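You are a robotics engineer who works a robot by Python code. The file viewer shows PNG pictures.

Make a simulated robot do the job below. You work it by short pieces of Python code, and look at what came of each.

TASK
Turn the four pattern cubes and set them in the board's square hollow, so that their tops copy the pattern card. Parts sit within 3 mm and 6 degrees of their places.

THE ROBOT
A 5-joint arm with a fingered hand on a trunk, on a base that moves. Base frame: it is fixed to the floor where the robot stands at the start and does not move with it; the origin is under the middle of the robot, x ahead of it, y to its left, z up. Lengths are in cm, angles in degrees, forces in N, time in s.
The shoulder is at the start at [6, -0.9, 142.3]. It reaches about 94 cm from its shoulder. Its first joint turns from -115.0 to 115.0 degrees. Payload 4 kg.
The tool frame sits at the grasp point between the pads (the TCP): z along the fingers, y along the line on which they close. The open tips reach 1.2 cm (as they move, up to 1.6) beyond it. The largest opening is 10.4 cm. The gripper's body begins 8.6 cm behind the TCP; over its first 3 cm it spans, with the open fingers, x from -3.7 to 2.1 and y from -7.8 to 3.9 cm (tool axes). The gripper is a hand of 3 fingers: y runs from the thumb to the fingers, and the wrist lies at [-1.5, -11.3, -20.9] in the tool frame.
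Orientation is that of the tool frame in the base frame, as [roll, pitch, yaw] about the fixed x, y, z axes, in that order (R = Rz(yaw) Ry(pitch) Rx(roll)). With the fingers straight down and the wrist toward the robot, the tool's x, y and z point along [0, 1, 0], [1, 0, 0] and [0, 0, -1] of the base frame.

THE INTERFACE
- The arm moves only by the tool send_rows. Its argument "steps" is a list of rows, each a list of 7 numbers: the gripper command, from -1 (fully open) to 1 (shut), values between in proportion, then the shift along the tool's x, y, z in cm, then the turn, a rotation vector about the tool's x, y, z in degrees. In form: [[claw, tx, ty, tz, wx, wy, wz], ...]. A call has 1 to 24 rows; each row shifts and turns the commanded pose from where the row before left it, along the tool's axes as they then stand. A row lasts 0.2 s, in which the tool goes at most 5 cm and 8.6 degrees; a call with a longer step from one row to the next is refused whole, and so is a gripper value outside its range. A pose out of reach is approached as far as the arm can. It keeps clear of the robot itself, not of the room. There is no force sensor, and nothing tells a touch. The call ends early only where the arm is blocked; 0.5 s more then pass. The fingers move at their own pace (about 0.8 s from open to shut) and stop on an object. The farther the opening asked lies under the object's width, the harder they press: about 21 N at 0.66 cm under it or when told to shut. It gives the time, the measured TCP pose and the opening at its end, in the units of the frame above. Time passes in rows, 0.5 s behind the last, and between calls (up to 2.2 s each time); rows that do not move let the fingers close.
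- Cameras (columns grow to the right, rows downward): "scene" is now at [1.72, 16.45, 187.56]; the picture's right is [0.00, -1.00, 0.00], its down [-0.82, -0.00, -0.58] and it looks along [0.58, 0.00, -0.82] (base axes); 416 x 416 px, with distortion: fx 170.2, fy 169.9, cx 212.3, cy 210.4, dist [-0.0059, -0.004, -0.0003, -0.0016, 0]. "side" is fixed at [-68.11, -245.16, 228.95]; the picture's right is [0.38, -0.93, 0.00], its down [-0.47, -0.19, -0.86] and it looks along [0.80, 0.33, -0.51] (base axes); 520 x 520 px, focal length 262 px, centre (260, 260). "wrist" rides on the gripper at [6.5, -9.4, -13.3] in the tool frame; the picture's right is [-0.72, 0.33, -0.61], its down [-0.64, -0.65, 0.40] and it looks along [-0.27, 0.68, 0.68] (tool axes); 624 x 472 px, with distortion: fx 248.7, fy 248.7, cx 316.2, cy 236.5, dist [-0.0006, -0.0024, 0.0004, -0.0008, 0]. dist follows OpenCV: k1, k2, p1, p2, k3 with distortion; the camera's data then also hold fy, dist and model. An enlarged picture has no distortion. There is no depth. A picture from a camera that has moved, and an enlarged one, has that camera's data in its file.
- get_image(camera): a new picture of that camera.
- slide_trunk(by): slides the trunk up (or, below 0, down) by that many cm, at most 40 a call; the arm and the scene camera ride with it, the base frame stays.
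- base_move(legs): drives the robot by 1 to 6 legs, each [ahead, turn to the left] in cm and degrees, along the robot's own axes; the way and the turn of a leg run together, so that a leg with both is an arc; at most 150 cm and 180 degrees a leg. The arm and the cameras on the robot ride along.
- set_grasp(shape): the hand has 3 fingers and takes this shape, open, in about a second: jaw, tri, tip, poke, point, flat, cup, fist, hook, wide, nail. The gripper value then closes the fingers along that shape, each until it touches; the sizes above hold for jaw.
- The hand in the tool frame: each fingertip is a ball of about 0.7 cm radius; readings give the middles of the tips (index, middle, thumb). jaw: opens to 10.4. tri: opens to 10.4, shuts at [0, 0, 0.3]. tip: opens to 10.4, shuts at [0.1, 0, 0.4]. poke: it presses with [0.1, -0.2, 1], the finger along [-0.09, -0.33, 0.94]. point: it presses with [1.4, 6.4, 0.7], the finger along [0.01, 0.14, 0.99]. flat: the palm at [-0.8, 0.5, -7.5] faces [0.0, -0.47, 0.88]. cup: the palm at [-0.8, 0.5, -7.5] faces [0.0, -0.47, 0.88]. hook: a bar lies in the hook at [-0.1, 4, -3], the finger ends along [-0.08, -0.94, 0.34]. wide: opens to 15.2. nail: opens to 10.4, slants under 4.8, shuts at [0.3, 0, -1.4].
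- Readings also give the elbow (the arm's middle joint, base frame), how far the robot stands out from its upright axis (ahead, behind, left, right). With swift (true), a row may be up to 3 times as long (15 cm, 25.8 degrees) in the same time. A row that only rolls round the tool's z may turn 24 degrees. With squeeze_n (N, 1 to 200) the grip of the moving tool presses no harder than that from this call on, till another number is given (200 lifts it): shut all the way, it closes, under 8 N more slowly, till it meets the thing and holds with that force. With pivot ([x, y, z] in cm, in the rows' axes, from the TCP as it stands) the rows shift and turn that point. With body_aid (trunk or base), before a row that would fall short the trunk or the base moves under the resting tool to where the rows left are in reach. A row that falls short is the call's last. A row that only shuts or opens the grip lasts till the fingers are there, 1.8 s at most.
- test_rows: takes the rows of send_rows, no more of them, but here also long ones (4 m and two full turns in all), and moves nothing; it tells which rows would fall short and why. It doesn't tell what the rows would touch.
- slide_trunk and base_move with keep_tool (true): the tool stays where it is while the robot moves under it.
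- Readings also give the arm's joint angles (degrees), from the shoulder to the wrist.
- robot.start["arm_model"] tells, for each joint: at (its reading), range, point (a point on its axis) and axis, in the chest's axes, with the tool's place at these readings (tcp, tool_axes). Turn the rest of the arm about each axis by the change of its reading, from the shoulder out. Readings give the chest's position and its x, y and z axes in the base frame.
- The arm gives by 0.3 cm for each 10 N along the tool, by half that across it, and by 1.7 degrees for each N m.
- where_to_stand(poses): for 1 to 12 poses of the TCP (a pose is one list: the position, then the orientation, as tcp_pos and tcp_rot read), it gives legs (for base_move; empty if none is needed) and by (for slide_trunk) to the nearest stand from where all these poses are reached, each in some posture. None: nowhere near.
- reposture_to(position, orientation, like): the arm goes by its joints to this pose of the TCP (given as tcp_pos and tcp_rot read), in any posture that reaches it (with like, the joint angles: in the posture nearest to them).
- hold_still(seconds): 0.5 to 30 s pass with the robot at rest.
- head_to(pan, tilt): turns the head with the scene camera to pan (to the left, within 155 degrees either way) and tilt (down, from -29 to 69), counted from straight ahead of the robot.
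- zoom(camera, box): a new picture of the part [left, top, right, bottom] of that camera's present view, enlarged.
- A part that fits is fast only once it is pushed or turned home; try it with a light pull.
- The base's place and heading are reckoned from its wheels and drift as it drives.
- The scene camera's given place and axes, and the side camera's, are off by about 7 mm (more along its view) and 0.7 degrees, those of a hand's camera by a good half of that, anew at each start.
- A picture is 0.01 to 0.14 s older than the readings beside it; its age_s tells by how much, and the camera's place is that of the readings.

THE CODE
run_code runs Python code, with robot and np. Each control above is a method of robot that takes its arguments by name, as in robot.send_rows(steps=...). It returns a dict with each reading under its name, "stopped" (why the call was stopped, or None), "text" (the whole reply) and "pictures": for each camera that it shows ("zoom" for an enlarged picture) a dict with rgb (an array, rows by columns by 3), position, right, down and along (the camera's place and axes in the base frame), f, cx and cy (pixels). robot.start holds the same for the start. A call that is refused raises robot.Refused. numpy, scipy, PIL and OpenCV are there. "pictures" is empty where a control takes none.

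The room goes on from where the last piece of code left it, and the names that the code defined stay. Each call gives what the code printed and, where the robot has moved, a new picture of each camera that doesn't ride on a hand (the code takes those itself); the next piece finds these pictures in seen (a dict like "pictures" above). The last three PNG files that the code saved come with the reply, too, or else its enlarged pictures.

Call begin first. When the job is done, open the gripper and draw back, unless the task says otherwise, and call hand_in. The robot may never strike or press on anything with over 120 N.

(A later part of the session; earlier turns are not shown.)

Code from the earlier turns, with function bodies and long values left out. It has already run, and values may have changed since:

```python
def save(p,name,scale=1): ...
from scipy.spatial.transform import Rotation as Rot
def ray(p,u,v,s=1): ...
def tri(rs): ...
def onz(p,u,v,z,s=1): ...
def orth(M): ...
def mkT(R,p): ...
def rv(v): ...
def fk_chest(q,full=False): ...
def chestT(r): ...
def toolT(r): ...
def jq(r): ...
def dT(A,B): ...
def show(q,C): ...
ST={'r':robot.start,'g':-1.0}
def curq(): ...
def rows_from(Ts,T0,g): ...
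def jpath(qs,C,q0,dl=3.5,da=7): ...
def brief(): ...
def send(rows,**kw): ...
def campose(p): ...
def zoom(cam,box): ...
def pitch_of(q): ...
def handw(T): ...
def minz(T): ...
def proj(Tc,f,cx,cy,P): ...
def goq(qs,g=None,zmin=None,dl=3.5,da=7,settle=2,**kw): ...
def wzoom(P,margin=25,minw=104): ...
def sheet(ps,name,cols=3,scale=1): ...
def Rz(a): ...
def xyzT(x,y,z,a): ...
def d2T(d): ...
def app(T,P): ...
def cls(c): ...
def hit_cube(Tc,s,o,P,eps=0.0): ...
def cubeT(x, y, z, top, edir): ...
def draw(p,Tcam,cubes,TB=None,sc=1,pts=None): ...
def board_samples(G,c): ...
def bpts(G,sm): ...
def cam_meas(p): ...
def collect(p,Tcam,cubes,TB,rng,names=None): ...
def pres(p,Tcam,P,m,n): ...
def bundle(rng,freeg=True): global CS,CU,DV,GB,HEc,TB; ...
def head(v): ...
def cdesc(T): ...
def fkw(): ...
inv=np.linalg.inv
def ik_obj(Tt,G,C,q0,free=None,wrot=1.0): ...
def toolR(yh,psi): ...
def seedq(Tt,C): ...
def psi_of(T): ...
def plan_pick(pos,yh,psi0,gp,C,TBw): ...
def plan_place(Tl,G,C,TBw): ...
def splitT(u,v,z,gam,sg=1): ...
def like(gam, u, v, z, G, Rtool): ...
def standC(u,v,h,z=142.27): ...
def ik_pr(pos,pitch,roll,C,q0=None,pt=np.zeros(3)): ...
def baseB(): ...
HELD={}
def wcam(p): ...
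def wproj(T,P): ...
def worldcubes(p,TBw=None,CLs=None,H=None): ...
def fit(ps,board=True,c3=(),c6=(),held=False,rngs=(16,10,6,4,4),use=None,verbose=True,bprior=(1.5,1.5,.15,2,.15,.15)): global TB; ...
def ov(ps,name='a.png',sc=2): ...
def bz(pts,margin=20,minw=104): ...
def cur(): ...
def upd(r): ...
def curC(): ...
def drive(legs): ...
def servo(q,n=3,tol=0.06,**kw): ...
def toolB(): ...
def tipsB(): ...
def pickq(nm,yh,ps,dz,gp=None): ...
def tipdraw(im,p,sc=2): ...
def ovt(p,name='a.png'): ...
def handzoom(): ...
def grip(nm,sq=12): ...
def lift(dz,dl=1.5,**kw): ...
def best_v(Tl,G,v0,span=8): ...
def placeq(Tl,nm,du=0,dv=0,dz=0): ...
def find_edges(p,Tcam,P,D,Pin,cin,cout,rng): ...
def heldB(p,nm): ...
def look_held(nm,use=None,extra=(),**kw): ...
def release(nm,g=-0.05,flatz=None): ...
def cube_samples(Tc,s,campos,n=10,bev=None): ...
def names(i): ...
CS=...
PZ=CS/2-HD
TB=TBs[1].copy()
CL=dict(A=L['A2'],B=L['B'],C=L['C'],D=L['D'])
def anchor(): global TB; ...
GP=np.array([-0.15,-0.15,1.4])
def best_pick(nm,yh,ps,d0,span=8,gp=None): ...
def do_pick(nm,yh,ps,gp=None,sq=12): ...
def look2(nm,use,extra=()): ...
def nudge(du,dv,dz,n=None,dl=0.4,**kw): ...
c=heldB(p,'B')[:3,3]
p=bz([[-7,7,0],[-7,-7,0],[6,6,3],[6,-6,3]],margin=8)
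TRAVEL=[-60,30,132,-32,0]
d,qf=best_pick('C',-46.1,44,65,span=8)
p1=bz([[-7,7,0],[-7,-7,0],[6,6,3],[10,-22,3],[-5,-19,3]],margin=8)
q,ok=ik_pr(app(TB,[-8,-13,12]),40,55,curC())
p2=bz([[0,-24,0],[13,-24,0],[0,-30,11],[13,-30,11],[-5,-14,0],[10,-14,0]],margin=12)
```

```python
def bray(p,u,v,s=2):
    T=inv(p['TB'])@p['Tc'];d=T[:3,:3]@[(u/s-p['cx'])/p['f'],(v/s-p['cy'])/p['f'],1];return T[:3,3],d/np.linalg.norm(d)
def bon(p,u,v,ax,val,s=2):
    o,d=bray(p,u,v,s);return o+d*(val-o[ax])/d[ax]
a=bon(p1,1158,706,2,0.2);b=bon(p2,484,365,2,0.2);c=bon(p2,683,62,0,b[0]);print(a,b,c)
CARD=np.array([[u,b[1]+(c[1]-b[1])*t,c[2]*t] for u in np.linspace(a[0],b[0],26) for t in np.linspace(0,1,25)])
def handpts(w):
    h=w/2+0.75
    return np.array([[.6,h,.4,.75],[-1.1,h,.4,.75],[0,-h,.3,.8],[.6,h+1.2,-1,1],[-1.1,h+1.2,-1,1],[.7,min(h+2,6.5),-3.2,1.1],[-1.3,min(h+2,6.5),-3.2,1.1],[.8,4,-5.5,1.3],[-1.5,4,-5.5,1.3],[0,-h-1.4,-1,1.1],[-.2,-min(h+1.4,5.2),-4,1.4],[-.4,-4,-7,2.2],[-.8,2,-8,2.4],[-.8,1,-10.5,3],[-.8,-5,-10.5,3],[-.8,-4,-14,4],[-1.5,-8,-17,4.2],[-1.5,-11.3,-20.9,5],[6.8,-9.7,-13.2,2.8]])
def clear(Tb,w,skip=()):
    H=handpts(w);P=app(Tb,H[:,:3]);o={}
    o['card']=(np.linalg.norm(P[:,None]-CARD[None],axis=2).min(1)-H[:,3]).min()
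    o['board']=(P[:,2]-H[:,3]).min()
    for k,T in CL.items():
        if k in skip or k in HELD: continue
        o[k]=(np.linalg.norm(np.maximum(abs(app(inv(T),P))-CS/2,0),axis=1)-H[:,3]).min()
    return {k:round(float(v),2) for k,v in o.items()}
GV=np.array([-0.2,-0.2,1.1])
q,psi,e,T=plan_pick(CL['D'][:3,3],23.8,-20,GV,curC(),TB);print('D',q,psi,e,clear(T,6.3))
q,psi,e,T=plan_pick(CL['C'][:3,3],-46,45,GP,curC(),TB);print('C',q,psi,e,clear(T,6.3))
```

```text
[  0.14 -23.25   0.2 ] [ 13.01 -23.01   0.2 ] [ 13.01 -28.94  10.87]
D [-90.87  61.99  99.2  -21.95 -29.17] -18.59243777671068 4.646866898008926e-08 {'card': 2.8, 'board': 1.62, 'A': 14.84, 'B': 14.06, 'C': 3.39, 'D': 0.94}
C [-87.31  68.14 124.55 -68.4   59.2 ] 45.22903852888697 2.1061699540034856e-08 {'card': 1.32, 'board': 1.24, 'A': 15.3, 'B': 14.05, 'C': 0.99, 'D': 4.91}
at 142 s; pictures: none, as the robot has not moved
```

```python
lift(4)
goq([pickq('D',23.8,-20,12,GV),pickq('D',23.8,-20,6,GV)],g=-0.2,zmin=TB[2,3]+6)
p=bz([[10,-22,3],[4,-16,0],[12,-10,0],[-5,-14,3]],margin=12);fit([p],board=False,c3=['D'],use=['D'])
p,p2=do_pick('D',23.8,-20,GV);ov([p,p2])
```

```text
fit: board shift [0. 0. 0. 0. 0. 0.] {'D': (79, 78, 0.19)}
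   D pos [  7.42 -19.28   1.96] top b e 113.9
[ 0.1  -0.01  0.06  0.1   0.18  0.08]
fit: board shift [0. 0. 0. 0. 0. 0.] {'D': (35, 35, 0.14)}
   D pos [  7.39 -19.25   1.96] top b e 114.0
cube in tool [-0.07 -0.24  1.13]
grip 3.47 [[0.49, 2.26, 0.4], [-1.09, 2.23, 0.32], [0.02, -2.7, 0.27]]
fit: board shift [0. 0. 0. 0. 0. 0.] {'D': (33, 33, 0.09)}
   held D pos [-0.08 -0.23  1.11] moved [-0.02  0.01 -0.04  0.27  0.55  1.24]
[[0.49, 2.26, 0.4], [-1.09, 2.23, 0.32], [0.02, -2.7, 0.27]]
at 153 s; pictures: scene, side, a.png
```

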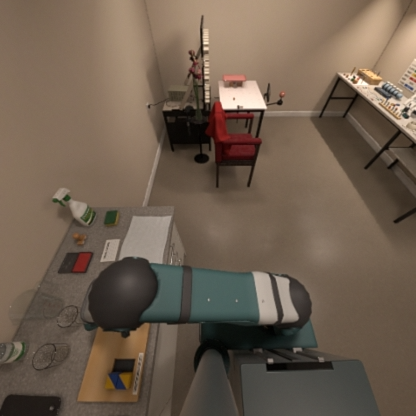

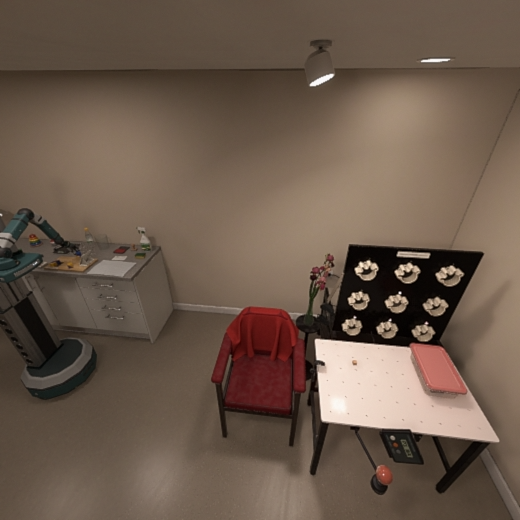

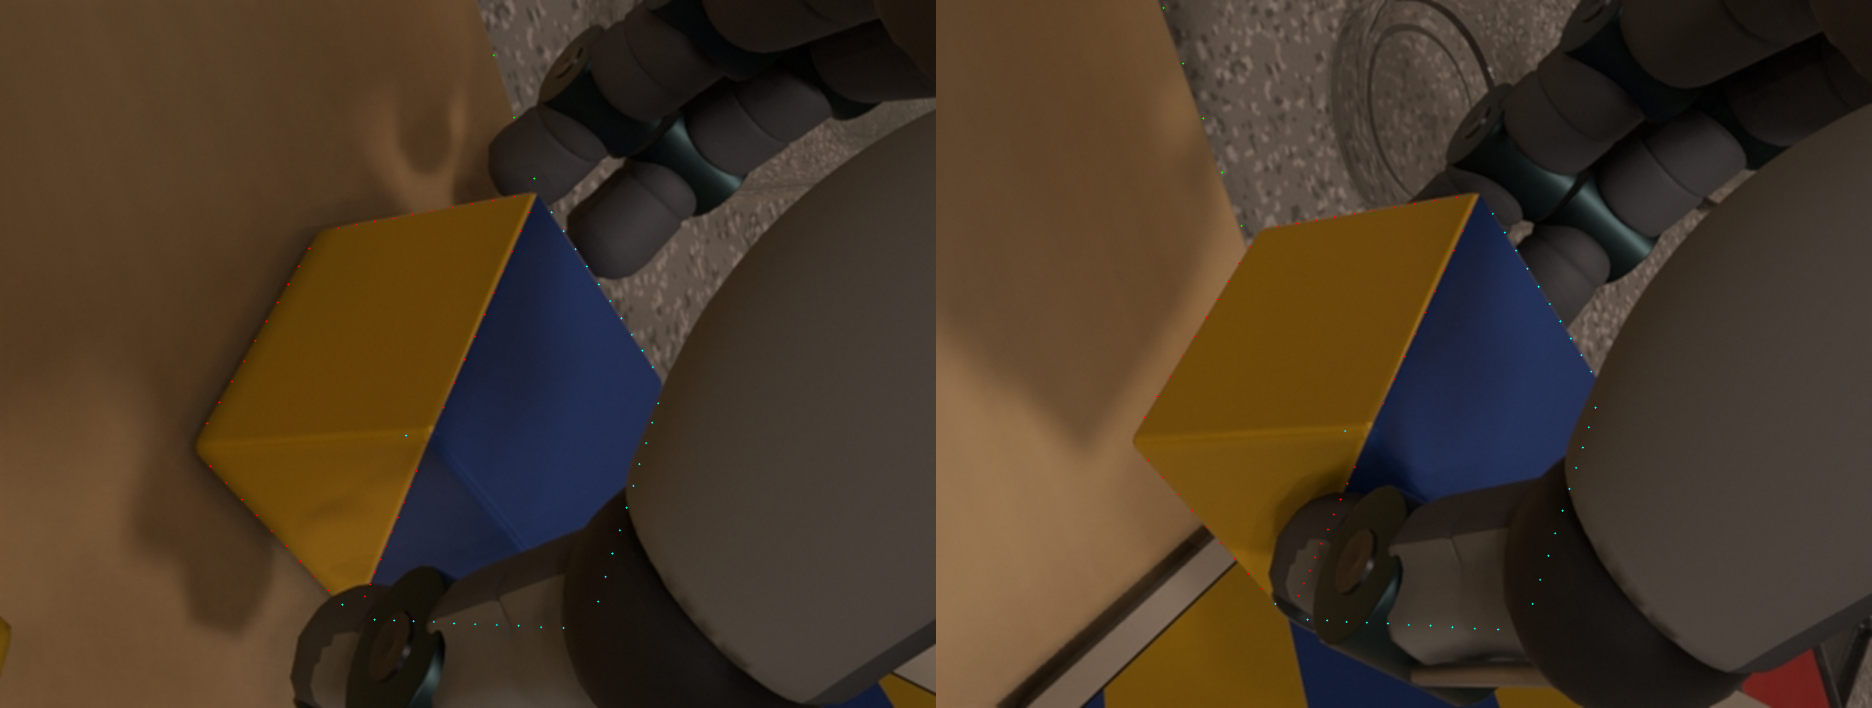

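```python
def snap(T,z):
    i=np.argmax(abs(T[2,:3]));a=T[:3,i]*np.sign(T[2,i]);w=np.cross(a,[0,0,1.]);n=np.linalg.norm(w)
    R=Rot.from_rotvec(w/max(n,1e-9)*np.arcsin(n)).as_matrix()
    return mkT(R@T[:3,:3],[T[0,3],T[1,3],z])
def release(nm,g=-0.05,flatz=None):
    T=toolB()@HELD[nm]
    ST['g']=g;r=send([[g,0,0,0,0,0,0]]*3);del HELD[nm]
    CL[nm]=snap(T,CS/2 if flatz is None else flatz)
    print('released',r['gripper_width'],cdesc(T))
def put_down(nm,Tl):
    goq([placeq(Tl,nm,0,0,dz) for dz in (6,3,1.5,0.6)],dl=1.5)
    c=(toolB()@HELD[nm])[:3,3];nudge(Tl[0,3]-c[0],Tl[1,3]-c[1],Tl[2,3]+0.02-c[2],dl=0.3)
    print(ST['r']['fingertips']);release(nm);lift(8)
Tl=cubeT(9.5,-12.5,CS/2,'b',121)
q,ye,e,T=plan_place(Tl,HELD['D'],curC(),TB);print(q,ye,clear(T,5.5))
put_down('D',Tl)
lift(4)
goq([pickq('C',-46,45,15),pickq('C',-46,45,6)],g=-0.15,zmin=TB[2,3]+5)
p=bz([[12,-10,3],[12,-15,3],[-5,-20,0],[-5,-14,0],[4,-4,0]],margin=12);fit([p],board=False,c3=['C','D'],use=['C','D']);ov([p])
```

```text
[-97.11  63.82  93.67 -18.48 -30.24] -1.359736751934163 {'card': 8.53, 'board': 1.65, 'A': 10.64, 'B': 10.29, 'C': 5.17}
[[0.6, 2.25, 0.33], [-1.06, 2.42, 0.4], [0.02, -2.61, 0.28]]
released 5.33 pos [  9.6  -12.47   2.04] top b e 119.4
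fit: board shift [0. 0. 0. 0. 0. 0.] {'D': (79, 78, 0.29), 'C': (24, 23, 0.13)}
   C pos [ -3.23 -16.99   1.96] top y e -46.0
   D pos [  9.51 -12.6    1.96] top b e 120.5
at 166 s; pictures: scene, side, a.png
```

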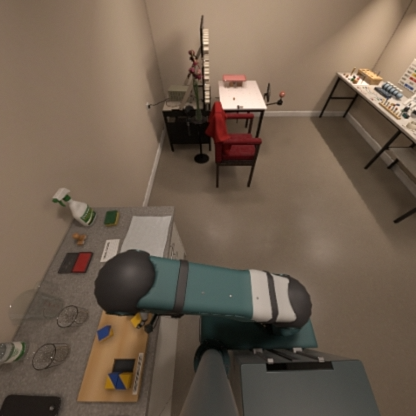

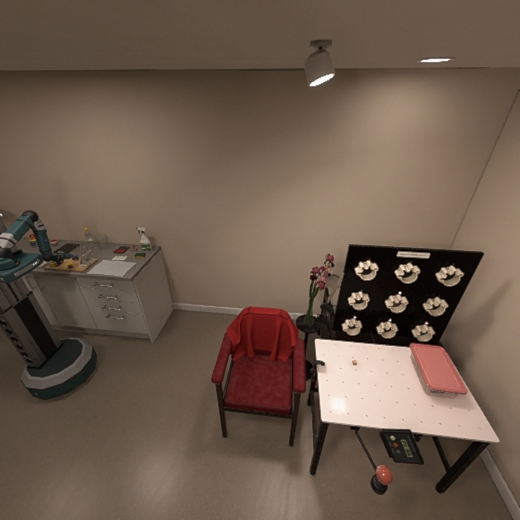

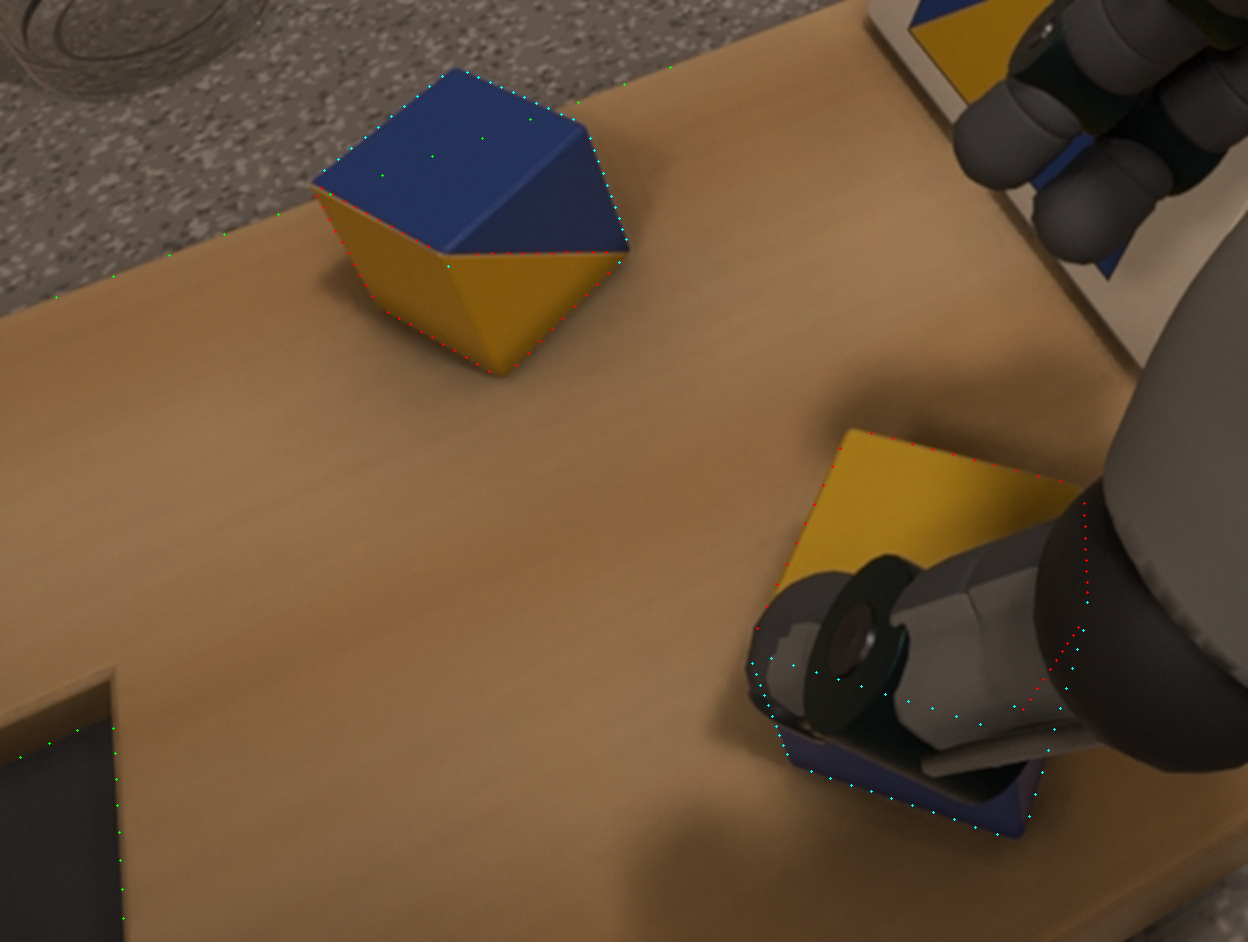

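```python
p,p2=do_pick('C',-46,45);ov([p,p2])
PK_C=like(45,-3,-9.5,CS/2,HELD['C'],toolR(0,-45))
d,qf=best_v(PK_C,HELD['C'],46)
q,ye,e,T=plan_place(PK_C,HELD['C'],curC()@xyzT(d,0,0,0),TB);print(clear(T,5.5))
```

```text
[-0.01  0.04 -0.    0.05 -0.03  0.21]
fit: board shift [0. 0. 0. 0. 0. 0.] {'C': (41, 41, 0.2)}
   C pos [ -3.27 -16.91   1.96] top y e -45.8
cube in tool [-0.16 -0.19  1.43]
grip 3.54 [[0.6, 2.27, 0.43], [-1.16, 2.31, 0.4], [-0.02, -2.69, 0.28]]
fit: board shift [0. 0. 0. 0. 0. 0.] {'C': (34, 34, 0.07)}
   held C pos [-0.18 -0.27  1.44] moved [-0.05 -0.08  0.03  0.18 -0.77  0.88]
[[0.54, 2.26, 0.36], [-1.16, 2.31, 0.4], [-0.02, -2.69, 0.28]]
drive -57.90196489506305 q [-48.    71.32  85.75 -31.73 -58.46] yawerr -0.005770812770979184 poserr 1.9305776293477584e-10 psi -44.07941119147237
{'card': 13.29, 'board': 1.39, 'A': 3.89, 'B': 4.19, 'D': 5.01}
at 172 s; pictures: scene, side, a.png
```

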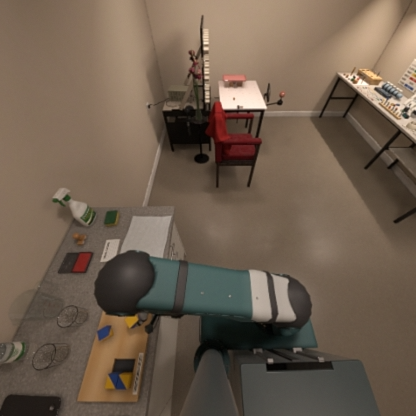

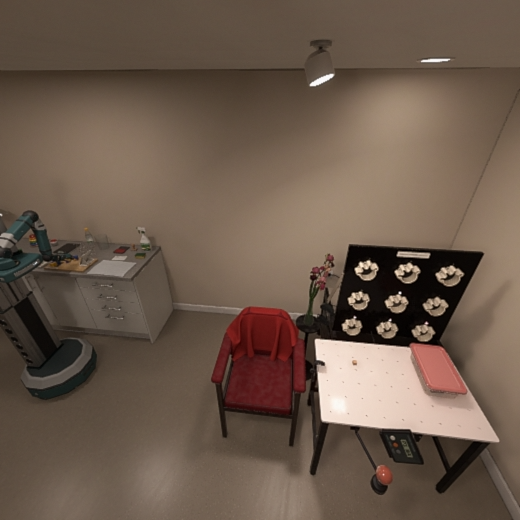

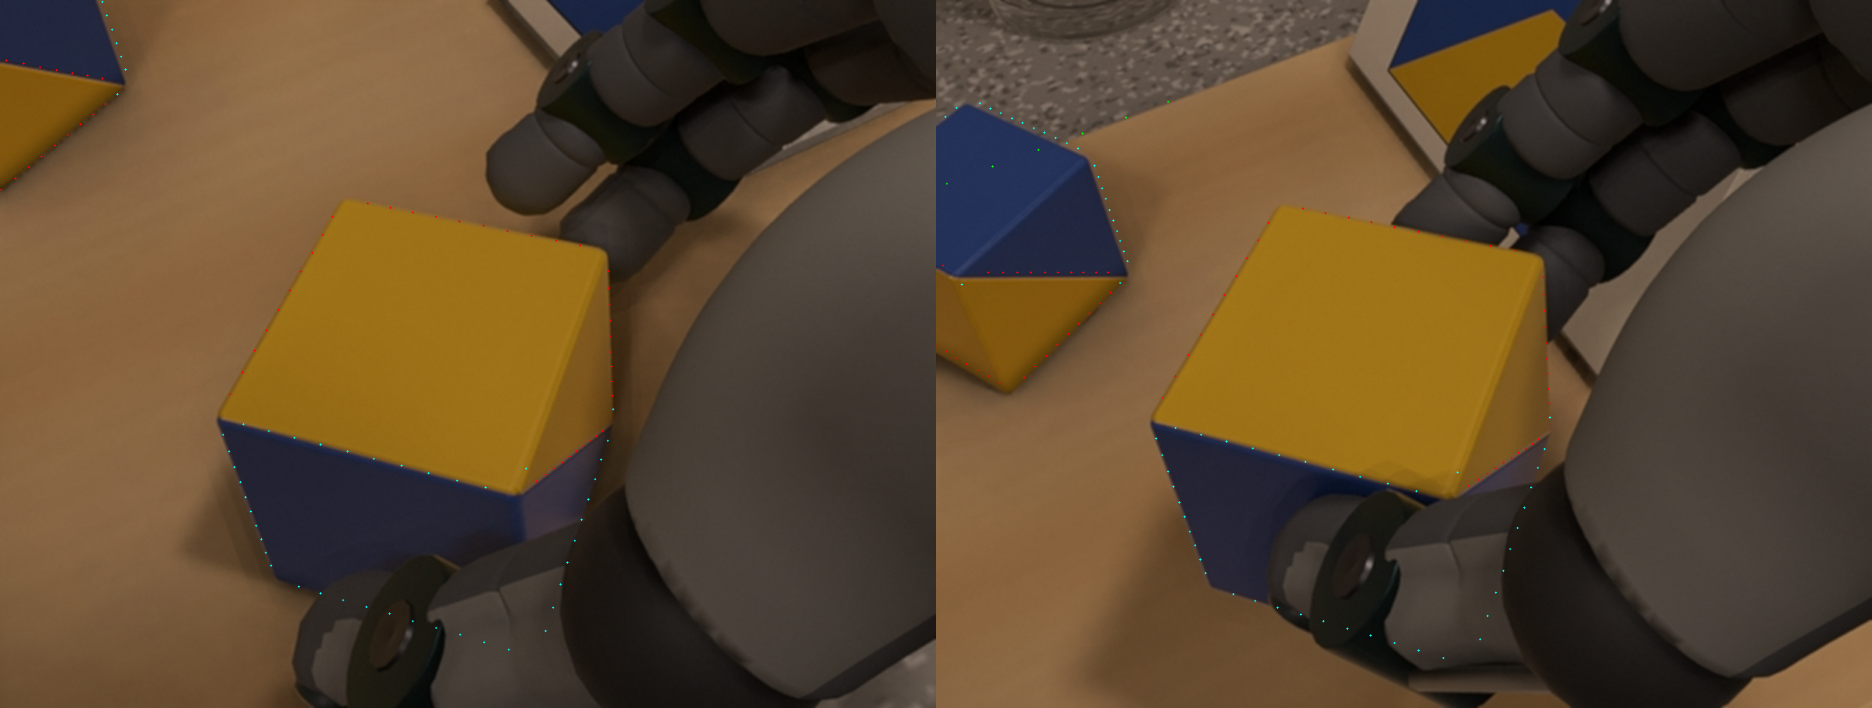

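```python
lift(11)
q,ok=ik_pr(app(TB,[-10,-40,20]),36,qf[4],curC());print(q,ok)
goq([q],zmin=TB[2,3]+14)
drive([[d,0]]);anchor()
goq(placeq(PK_C,'C',0,-2,13),zmin=TB[2,3]+10)
p1=bz([[-7,7,0],[-7,-7,0],[6,6,3],[5,-5,3],[10,-14,3]],margin=8);fit([p1],rngs=(30,20,10,6,4),use=['board','A','B','D'])
p=handzoom();fit([p],board=False,held=True,use=['C'])
q,ye,e,T=plan_place(PK_C,HELD['C'],curC(),TB);print(q,ye,clear(T,5.5));ov([p1,p])
```

```text
[-66.18  29.28 141.07 -44.35 -58.46] True
base [-51.75  44.62 -89.72]
fit: board shift [0.22 0.54 0.15 0.34 0.18 0.08] {'board': (50, 42, 0.27), 'A': (41, 39, 0.22), 'D': (73, 64, 0.23), 'B': (38, 36, 0.44)}
fit: board shift [0. 0. 0. 0. 0. 0.] {'C': (42, 42, 0.22)}
   held C pos [-0.15 -0.33  1.39] moved [ 0.04 -0.06 -0.05 -0.35  0.79 -0.02]
[-48.22  71.35  86.24 -32.51 -59.26] 0.855416341485832 {'card': 13.28, 'board': 1.34, 'A': 3.79, 'B': 4.1, 'D': 4.98}
at 184 s; pictures: scene, side, a.png
```

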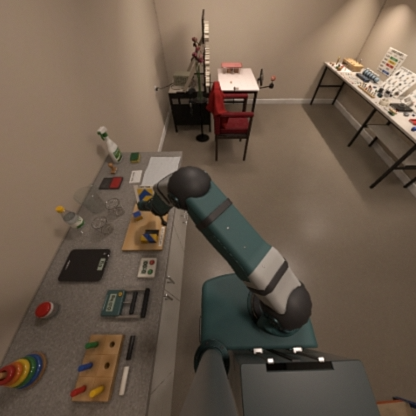

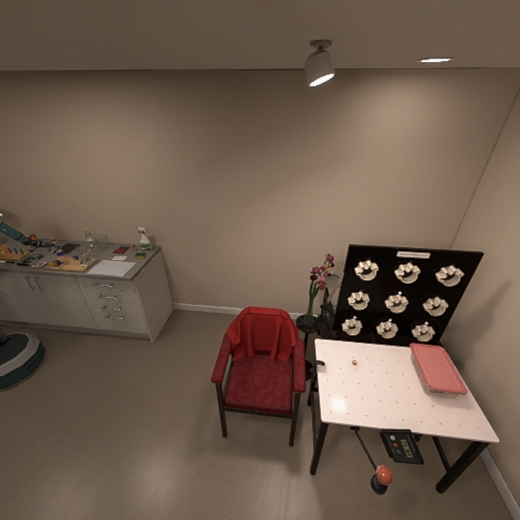

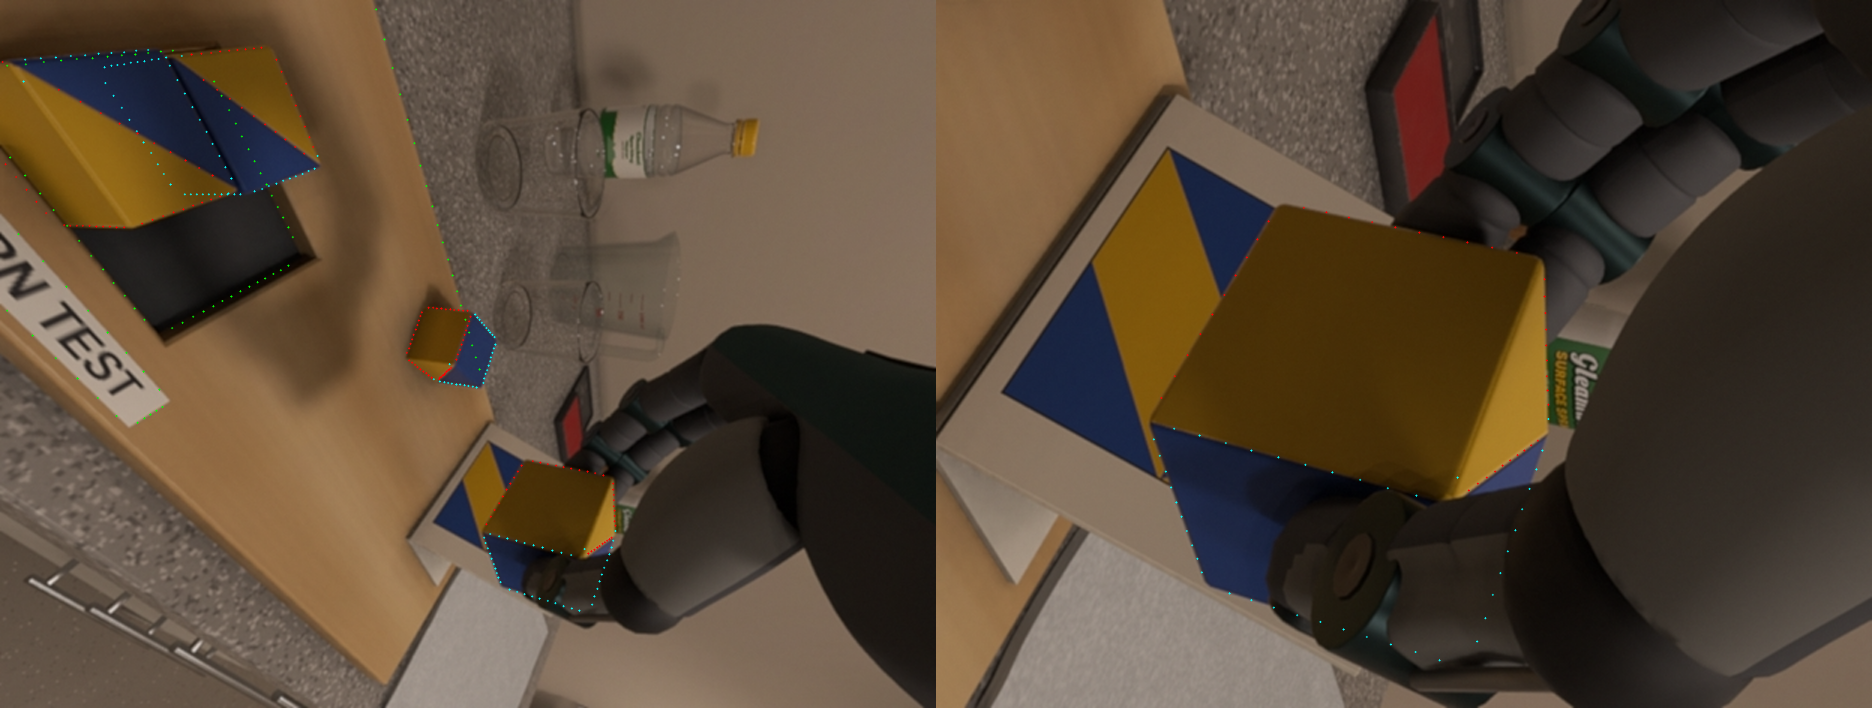

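```python
TB=xyzT(TB[0,3],TB[1,3],93.35,head(TB[:3,0]))
put_down('C',PK_C)
p=bz([[-6,-6,0],[-6,-12,3],[0,-12,3],[4,-4,3],[11,-14,3]],margin=8);fit([p],c3=['C'])
lift(5)
d,qf=best_pick('D',-59.5,45,42,span=8)
goq([-60,30,132,-32,0],zmin=TB[2,3]+8)
drive([[d,0]]);anchor()
q,ok=ik_pr(app(TB,[-3,-14,15]),58,25,curC());print(q,ok);goq(q,zmin=TB[2,3]+11)
p1=bz([[-7,7,0],[-7,-7,0],[6,6,3],[12,-15,3],[-5,-12,3]],margin=8);fit([p1],rngs=(30,20,10,6,4));fit([p1],c3=['C','D']);print(baseB())
q,psi,e,T=plan_pick(CL['D'][:3,3],-59.5,45,GP,curC(),TB);print('D',q,psi,e,clear(T,6.3));ov([p,p1])
```

```text
[[0.5, 2.16, 0.45], [-1.16, 2.31, 0.4], [0.05, -2.73, 0.37]]
released 5.35 pos [-2.95 -9.43  1.99] split top, yellow corner 46.1 tilt 0.2
fit: board shift [ 0.11  0.09  0.08 -0.17  0.05 -0.03] {'board': (22, 21, 0.12), 'D': (76, 66, 0.16), 'C': (78, 76, 0.22)}
   C pos [-2.96 -9.6   1.96] split top, yellow corner 46.8 tilt 0.0
drive 37.562899686635234 [-73.59  69.94 100.08 -45.64  59.01] 44.96229115989385 2.685079828650823e-09
base [-51.7    6.34 -89.49]
[-69.89  37.29 120.59  -9.89  25.  ] True
fit: board shift [0.02 0.12 0.03 0.46 0.12 0.04] {'board': (87, 87, 0.18), 'C': (68, 59, 0.14), 'B': (36, 30, 0.33), 'A': (36, 34, 0.3), 'D': (78, 77, 0.15)}
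fit: board shift [ 0.    0.02 -0.02  0.05  0.01  0.01] {'board': (89, 89, 0.22), 'C': (68, 58, 0.18), 'B': (35, 28, 0.33), 'A': (36, 33, 0.21), 'D': (78, 77, 0.15)}
   C pos [-2.96 -9.62  1.96] split top, yellow corner 46.4 tilt 0.0
   D pos [  9.5  -12.62   1.96] top b e 120.3
(np.float64(-51.74017171881941), np.float64(6.772289802737278), -89.9906250315464)
D [-73.6   70.01 100.05 -45.41  58.84] 44.708480590103726 2.061418969511502e-08 {'card': 3.76, 'board': 1.25, 'A': 8.03, 'B': 9.66, 'C': 2.9, 'D': 0.99}
at 200 s; pictures: scene, side, a.png
```

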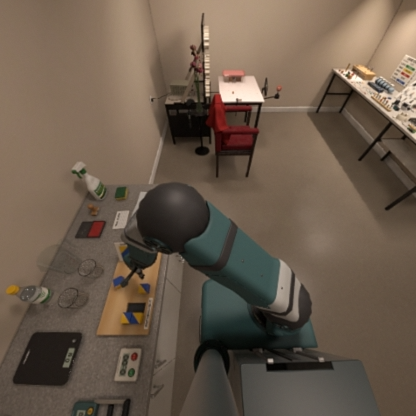

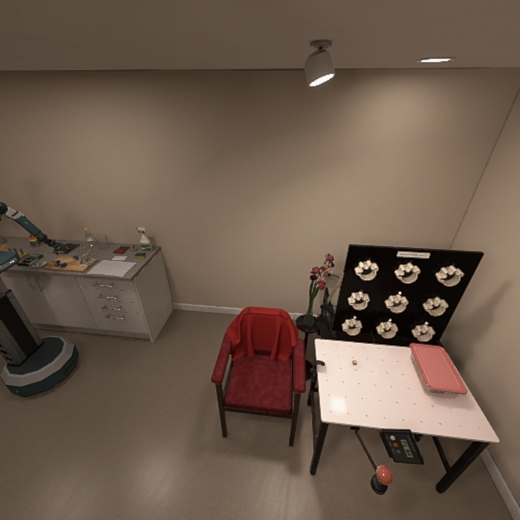

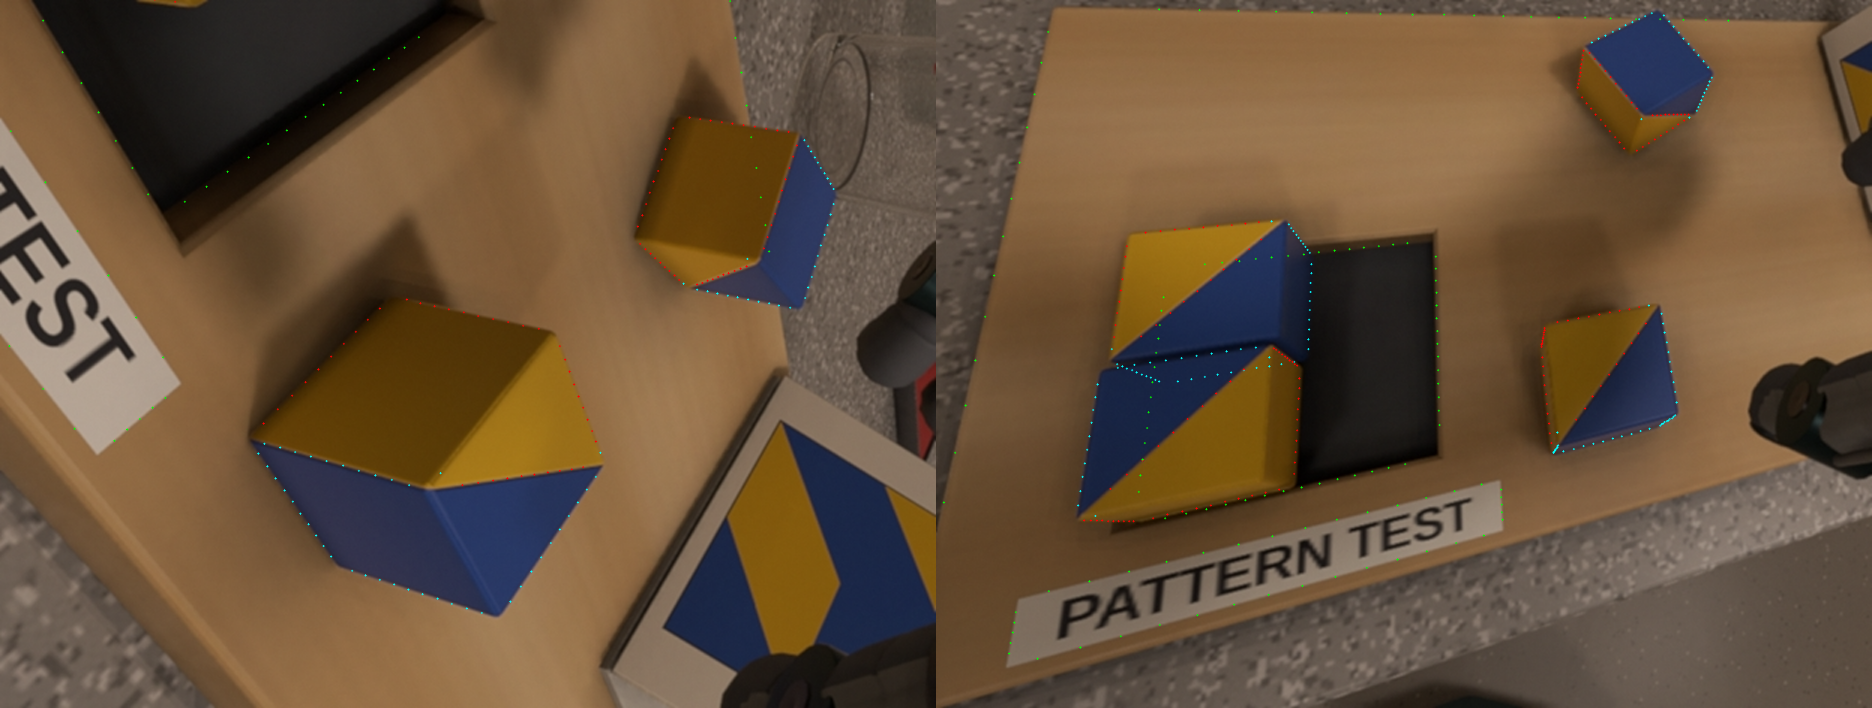

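```python
goq([pickq('D',-59.7,45,14),pickq('D',-59.7,45,6)],g=-0.15,zmin=TB[2,3]+5)
p,p2=do_pick('D',-59.7,45);ov([p,p2])
PK_D=like(-53.5,7,-12,CS/2,HELD['D'],toolR(0,-45))
for v in range(-66,-40,4):
    q,ye,e,T=plan_place(PK_D,HELD['D'],standC(-51.7,v,-55,136.3),TB);print(v,q,round(ye,1),round(e,2),clear(T,5.5))
```

```text
[-0.09 -0.04 -0.01 -0.06  0.09  0.02]
fit: board shift [0. 0. 0. 0. 0. 0.] {'D': (34, 34, 0.29)}
   D pos [  9.52 -12.53   1.96] top b e 120.4
cube in tool [-0.17 -0.25  1.42]
grip 3.34 [[0.6, 2.27, 0.37], [-1.13, 2.36, 0.35], [-0.02, -2.74, 0.37]]
fit: board shift [0. 0. 0. 0. 0. 0.] {'D': (34, 34, 0.1)}
   held D pos [-0.15 -0.3   1.39] moved [ 0.05 -0.05 -0.04  0.37 -0.41  0.66]
[[0.6, 2.19, 0.43], [-1.13, 2.36, 0.35], [-0.02, -2.74, 0.37]]
-66 [-104.09   88.77   43.72   -7.73  -58.73] 10.0 0.0 {'card': 6.19, 'board': 1.38, 'A': 5.48, 'B': 6.3, 'C': 1.98}
-62 [-102.16   82.81   57.15  -15.2   -58.73] 8.0 0.0 {'card': 6.24, 'board': 1.38, 'A': 5.36, 'B': 6.27, 'C': 2.08}
-58 [-100.09   78.66   67.12  -21.02  -58.73] 5.9 0.0 {'card': 6.3, 'board': 1.38, 'A': 5.23, 'B': 6.25, 'C': 2.21}
-54 [-97.85  75.47  75.25 -25.97 -58.74] 3.7 0.0 {'card': 6.36, 'board': 1.38, 'A': 5.1, 'B': 6.25, 'C': 2.36}
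-50 [-95.44  72.95  82.15 -30.35 -58.74] 1.3 0.0 {'card': 6.44, 'board': 1.38, 'A': 4.97, 'B': 6.27, 'C': 2.54}
-46 [-92.86  70.93  88.09 -34.28 -58.74] -1.3 0.0 {'card': 6.54, 'board': 1.38, 'A': 4.84, 'B': 6.31, 'C': 2.75}
-42 [-90.08  69.31  93.26 -37.83 -58.74] -4.0 0.0 {'card': 6.65, 'board': 1.38, 'A': 4.73, 'B': 6.39, 'C': 3.0}
at 210 s; pictures: scene, side, a.png
```

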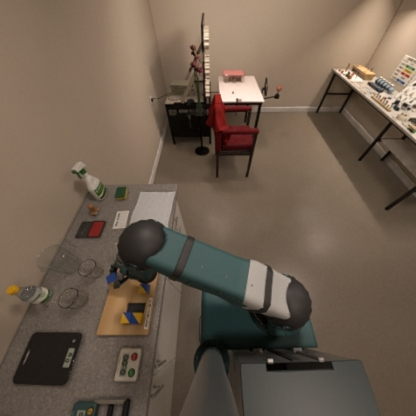

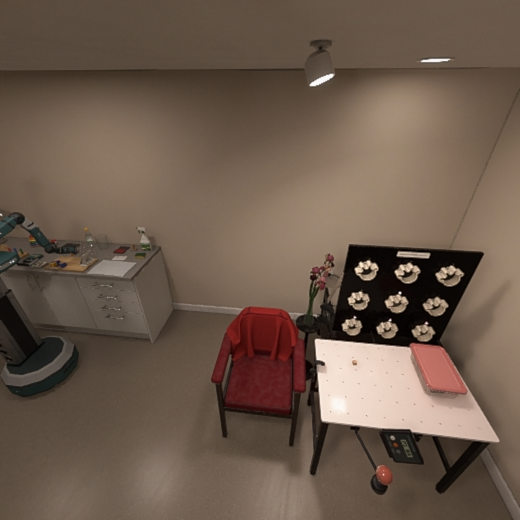

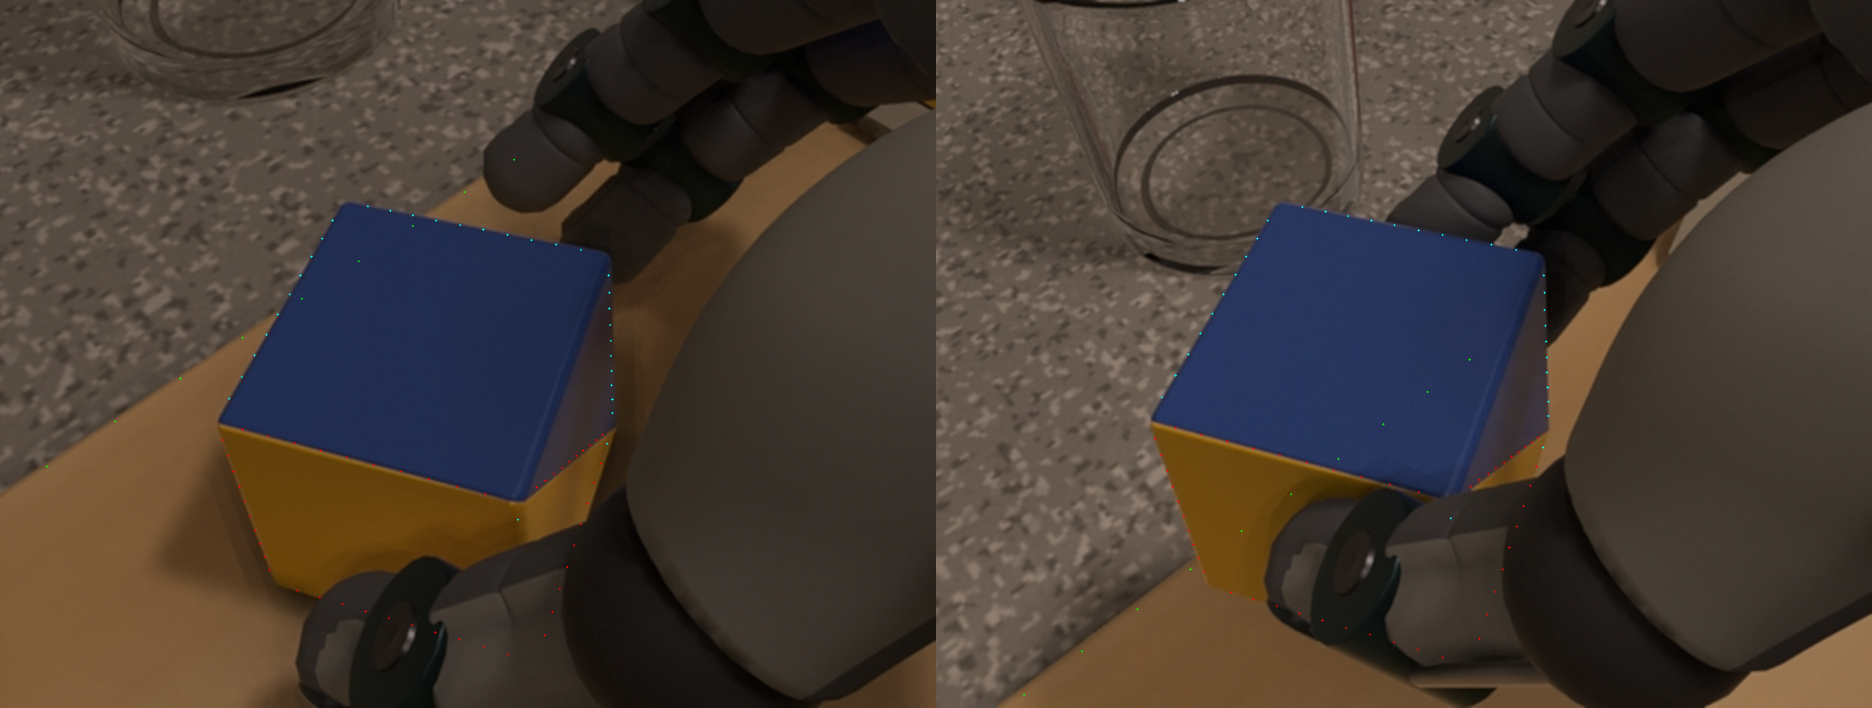

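```python
PK_D=like(-53,8.5,-11,CS/2,HELD['D'],toolR(0,-45))
lift(13)
q,ok=ik_pr(app(TB,[-8,-22,23]),36,-58.7,curC());print(q,ok)
goq([q],zmin=TB[2,3]+16)
drive([[baseB()[1]+48,0],[0,35]]);anchor();brief()
goq(placeq(PK_D,'D',0,0,19),zmin=TB[2,3]+16)
goq(placeq(PK_D,'D',0,0,13),zmin=TB[2,3]+10)
p1=bz([[-7,7,0],[-7,-7,0],[6,6,3],[5,-5,3],[-5,-12,3],[14,0,0]],margin=8);fit([p1],rngs=(40,30,20,10,6,4),use=['board','A','B','C'])
p=handzoom();fit([p],board=False,held=True,use=['D'])
q,ye,e,T=plan_place(PK_D,HELD['D'],curC(),TB);print(q,ye,clear(T,5.5),baseB());ov([p1,p])
```

```text
[-65.04  25.54 137.16 -36.71 -58.7 ] True
base [-51.65 -48.17 -54.01]
t 222.1 tcp [71.38, -26.34, 116.13] [-178.7, 43.6, 160.9] w 3.34 q [-65.1  25.5 137.3 -36.8 -58.5] base [21.86, -43.4, -37.9] chest [21.76, -43.26, 136.3]
fit: board shift [-0.44  0.31  0.04  0.64 -0.12 -0.02] {'board': (65, 63, 0.25), 'A': (38, 36, 0.16), 'C': (49, 47, 0.28), 'B': (39, 38, 0.46)}
fit: board shift [0. 0. 0. 0. 0. 0.] {'D': (43, 42, 0.18)}
   held D pos [-0.18 -0.37  1.33] moved [-0.03 -0.07 -0.06 -0.66  0.06 -0.57]
[-93.74  73.54  80.47 -29.21 -58.97] 0.4264737221429546 {'card': 7.42, 'board': 1.31, 'A': 4.08, 'B': 6.48, 'C': 3.56} (np.float64(-51.700749285197105), np.float64(-48.06587234991675), -54.68269678156892)
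at 226 s; pictures: scene, side, a.png
```

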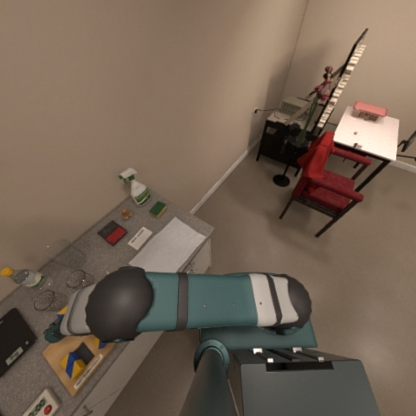

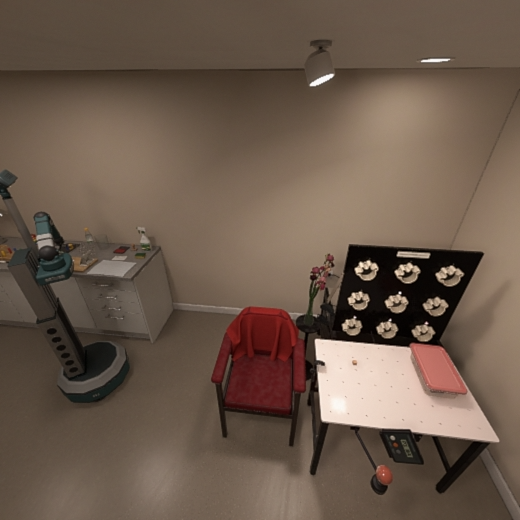

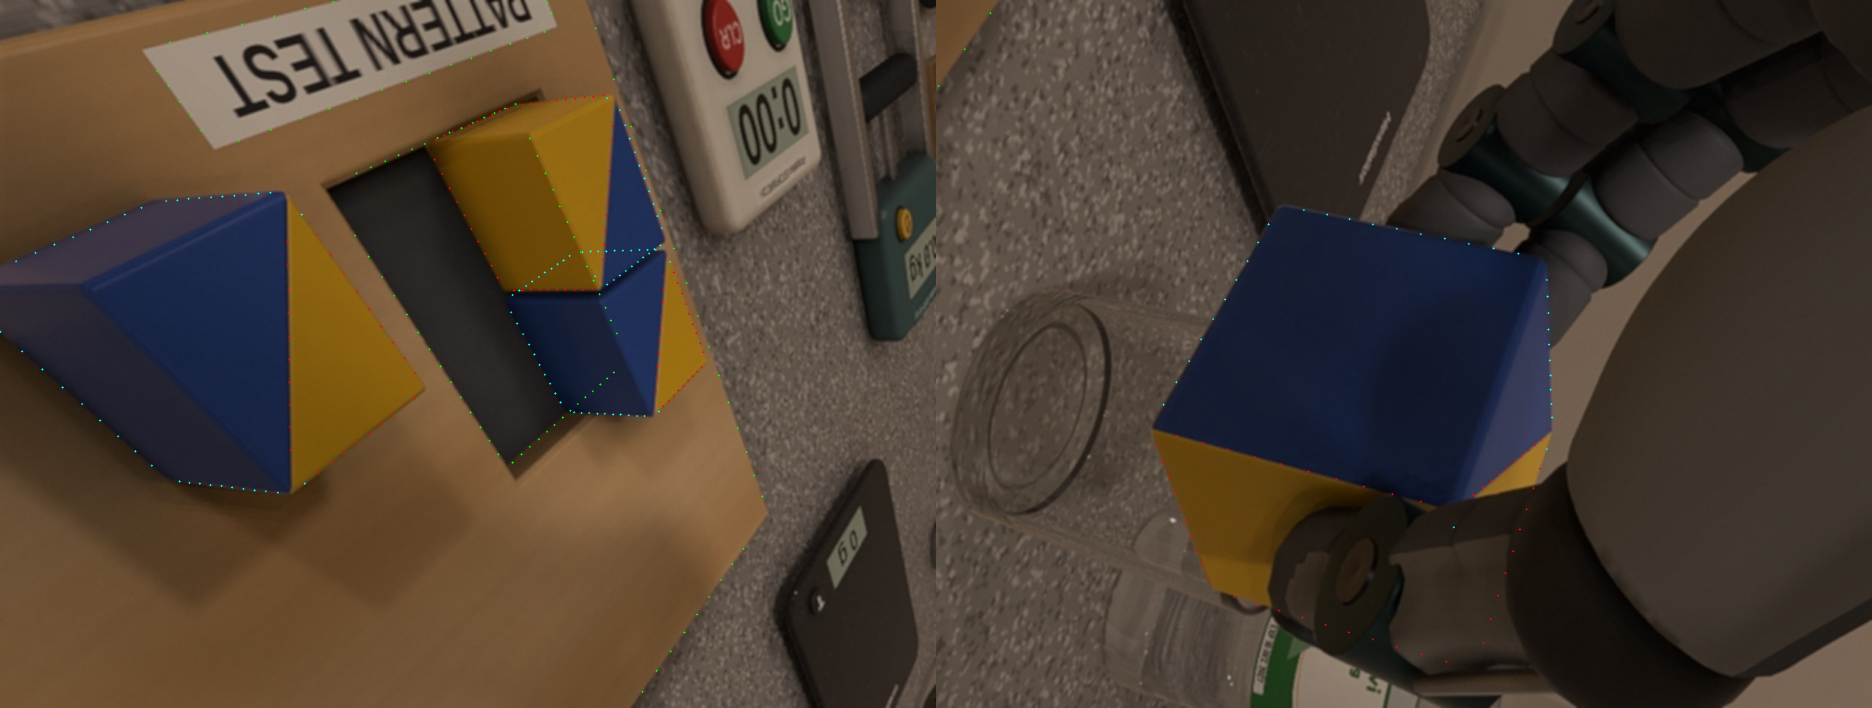

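```python
put_down('D',PK_D)
lift(12)
goq([-75,24,134,-30,0],zmin=TB[2,3]+14)
drive([[0,-35.3],[-50.5,0]]);anchor()
q,ok=ik_pr(app(TB,[-3,-14,15]),58,15,curC());print(q,ok);goq(q,zmin=TB[2,3]+11)
p1=bz([[-7,7,0],[-7,-7,0],[6,6,3],[12,-14,3],[-5,-12,3]],margin=8);fit([p1],rngs=(40,30,20,10,6,4),use=['board','A','B','C']);fit([p1],c3=['C','D']);print(baseB());ov([p1])
```

```text
[[0.6, 2.19, 0.43], [-1.04, 2.24, 0.29], [-0.04, -2.73, 0.23]]
released 5.47 pos [  8.5  -11.05   1.94] split top, yellow corner -52.8 tilt 0.2
base [-51.58   3.39 -89.82]
[-73.79  36.57 121.47 -10.05  15.  ] True
fit: board shift [ 0.32  0.52  0.03  0.22  0.05 -0.14] {'board': (76, 76, 0.24), 'A': (38, 37, 0.15), 'C': (57, 57, 0.15), 'B': (36, 28, 0.36)}
fit: board shift [ 0.01  0.    0.01  0.03  0.01 -0.01] {'board': (75, 75, 0.24), 'C': (56, 56, 0.12), 'B': (36, 29, 0.32), 'A': (38, 37, 0.17), 'D': (70, 68, 0.16)}
   C pos [-2.97 -9.61  1.96] split top, yellow corner 46.6 tilt 0.0
   D pos [  8.55 -10.96   1.96] split top, yellow corner -53.5 tilt 0.0
(np.float64(-51.760189386727674), np.float64(3.148658412259875), -90.0695118188382)
at 246 s; pictures: scene, side, a.png
```

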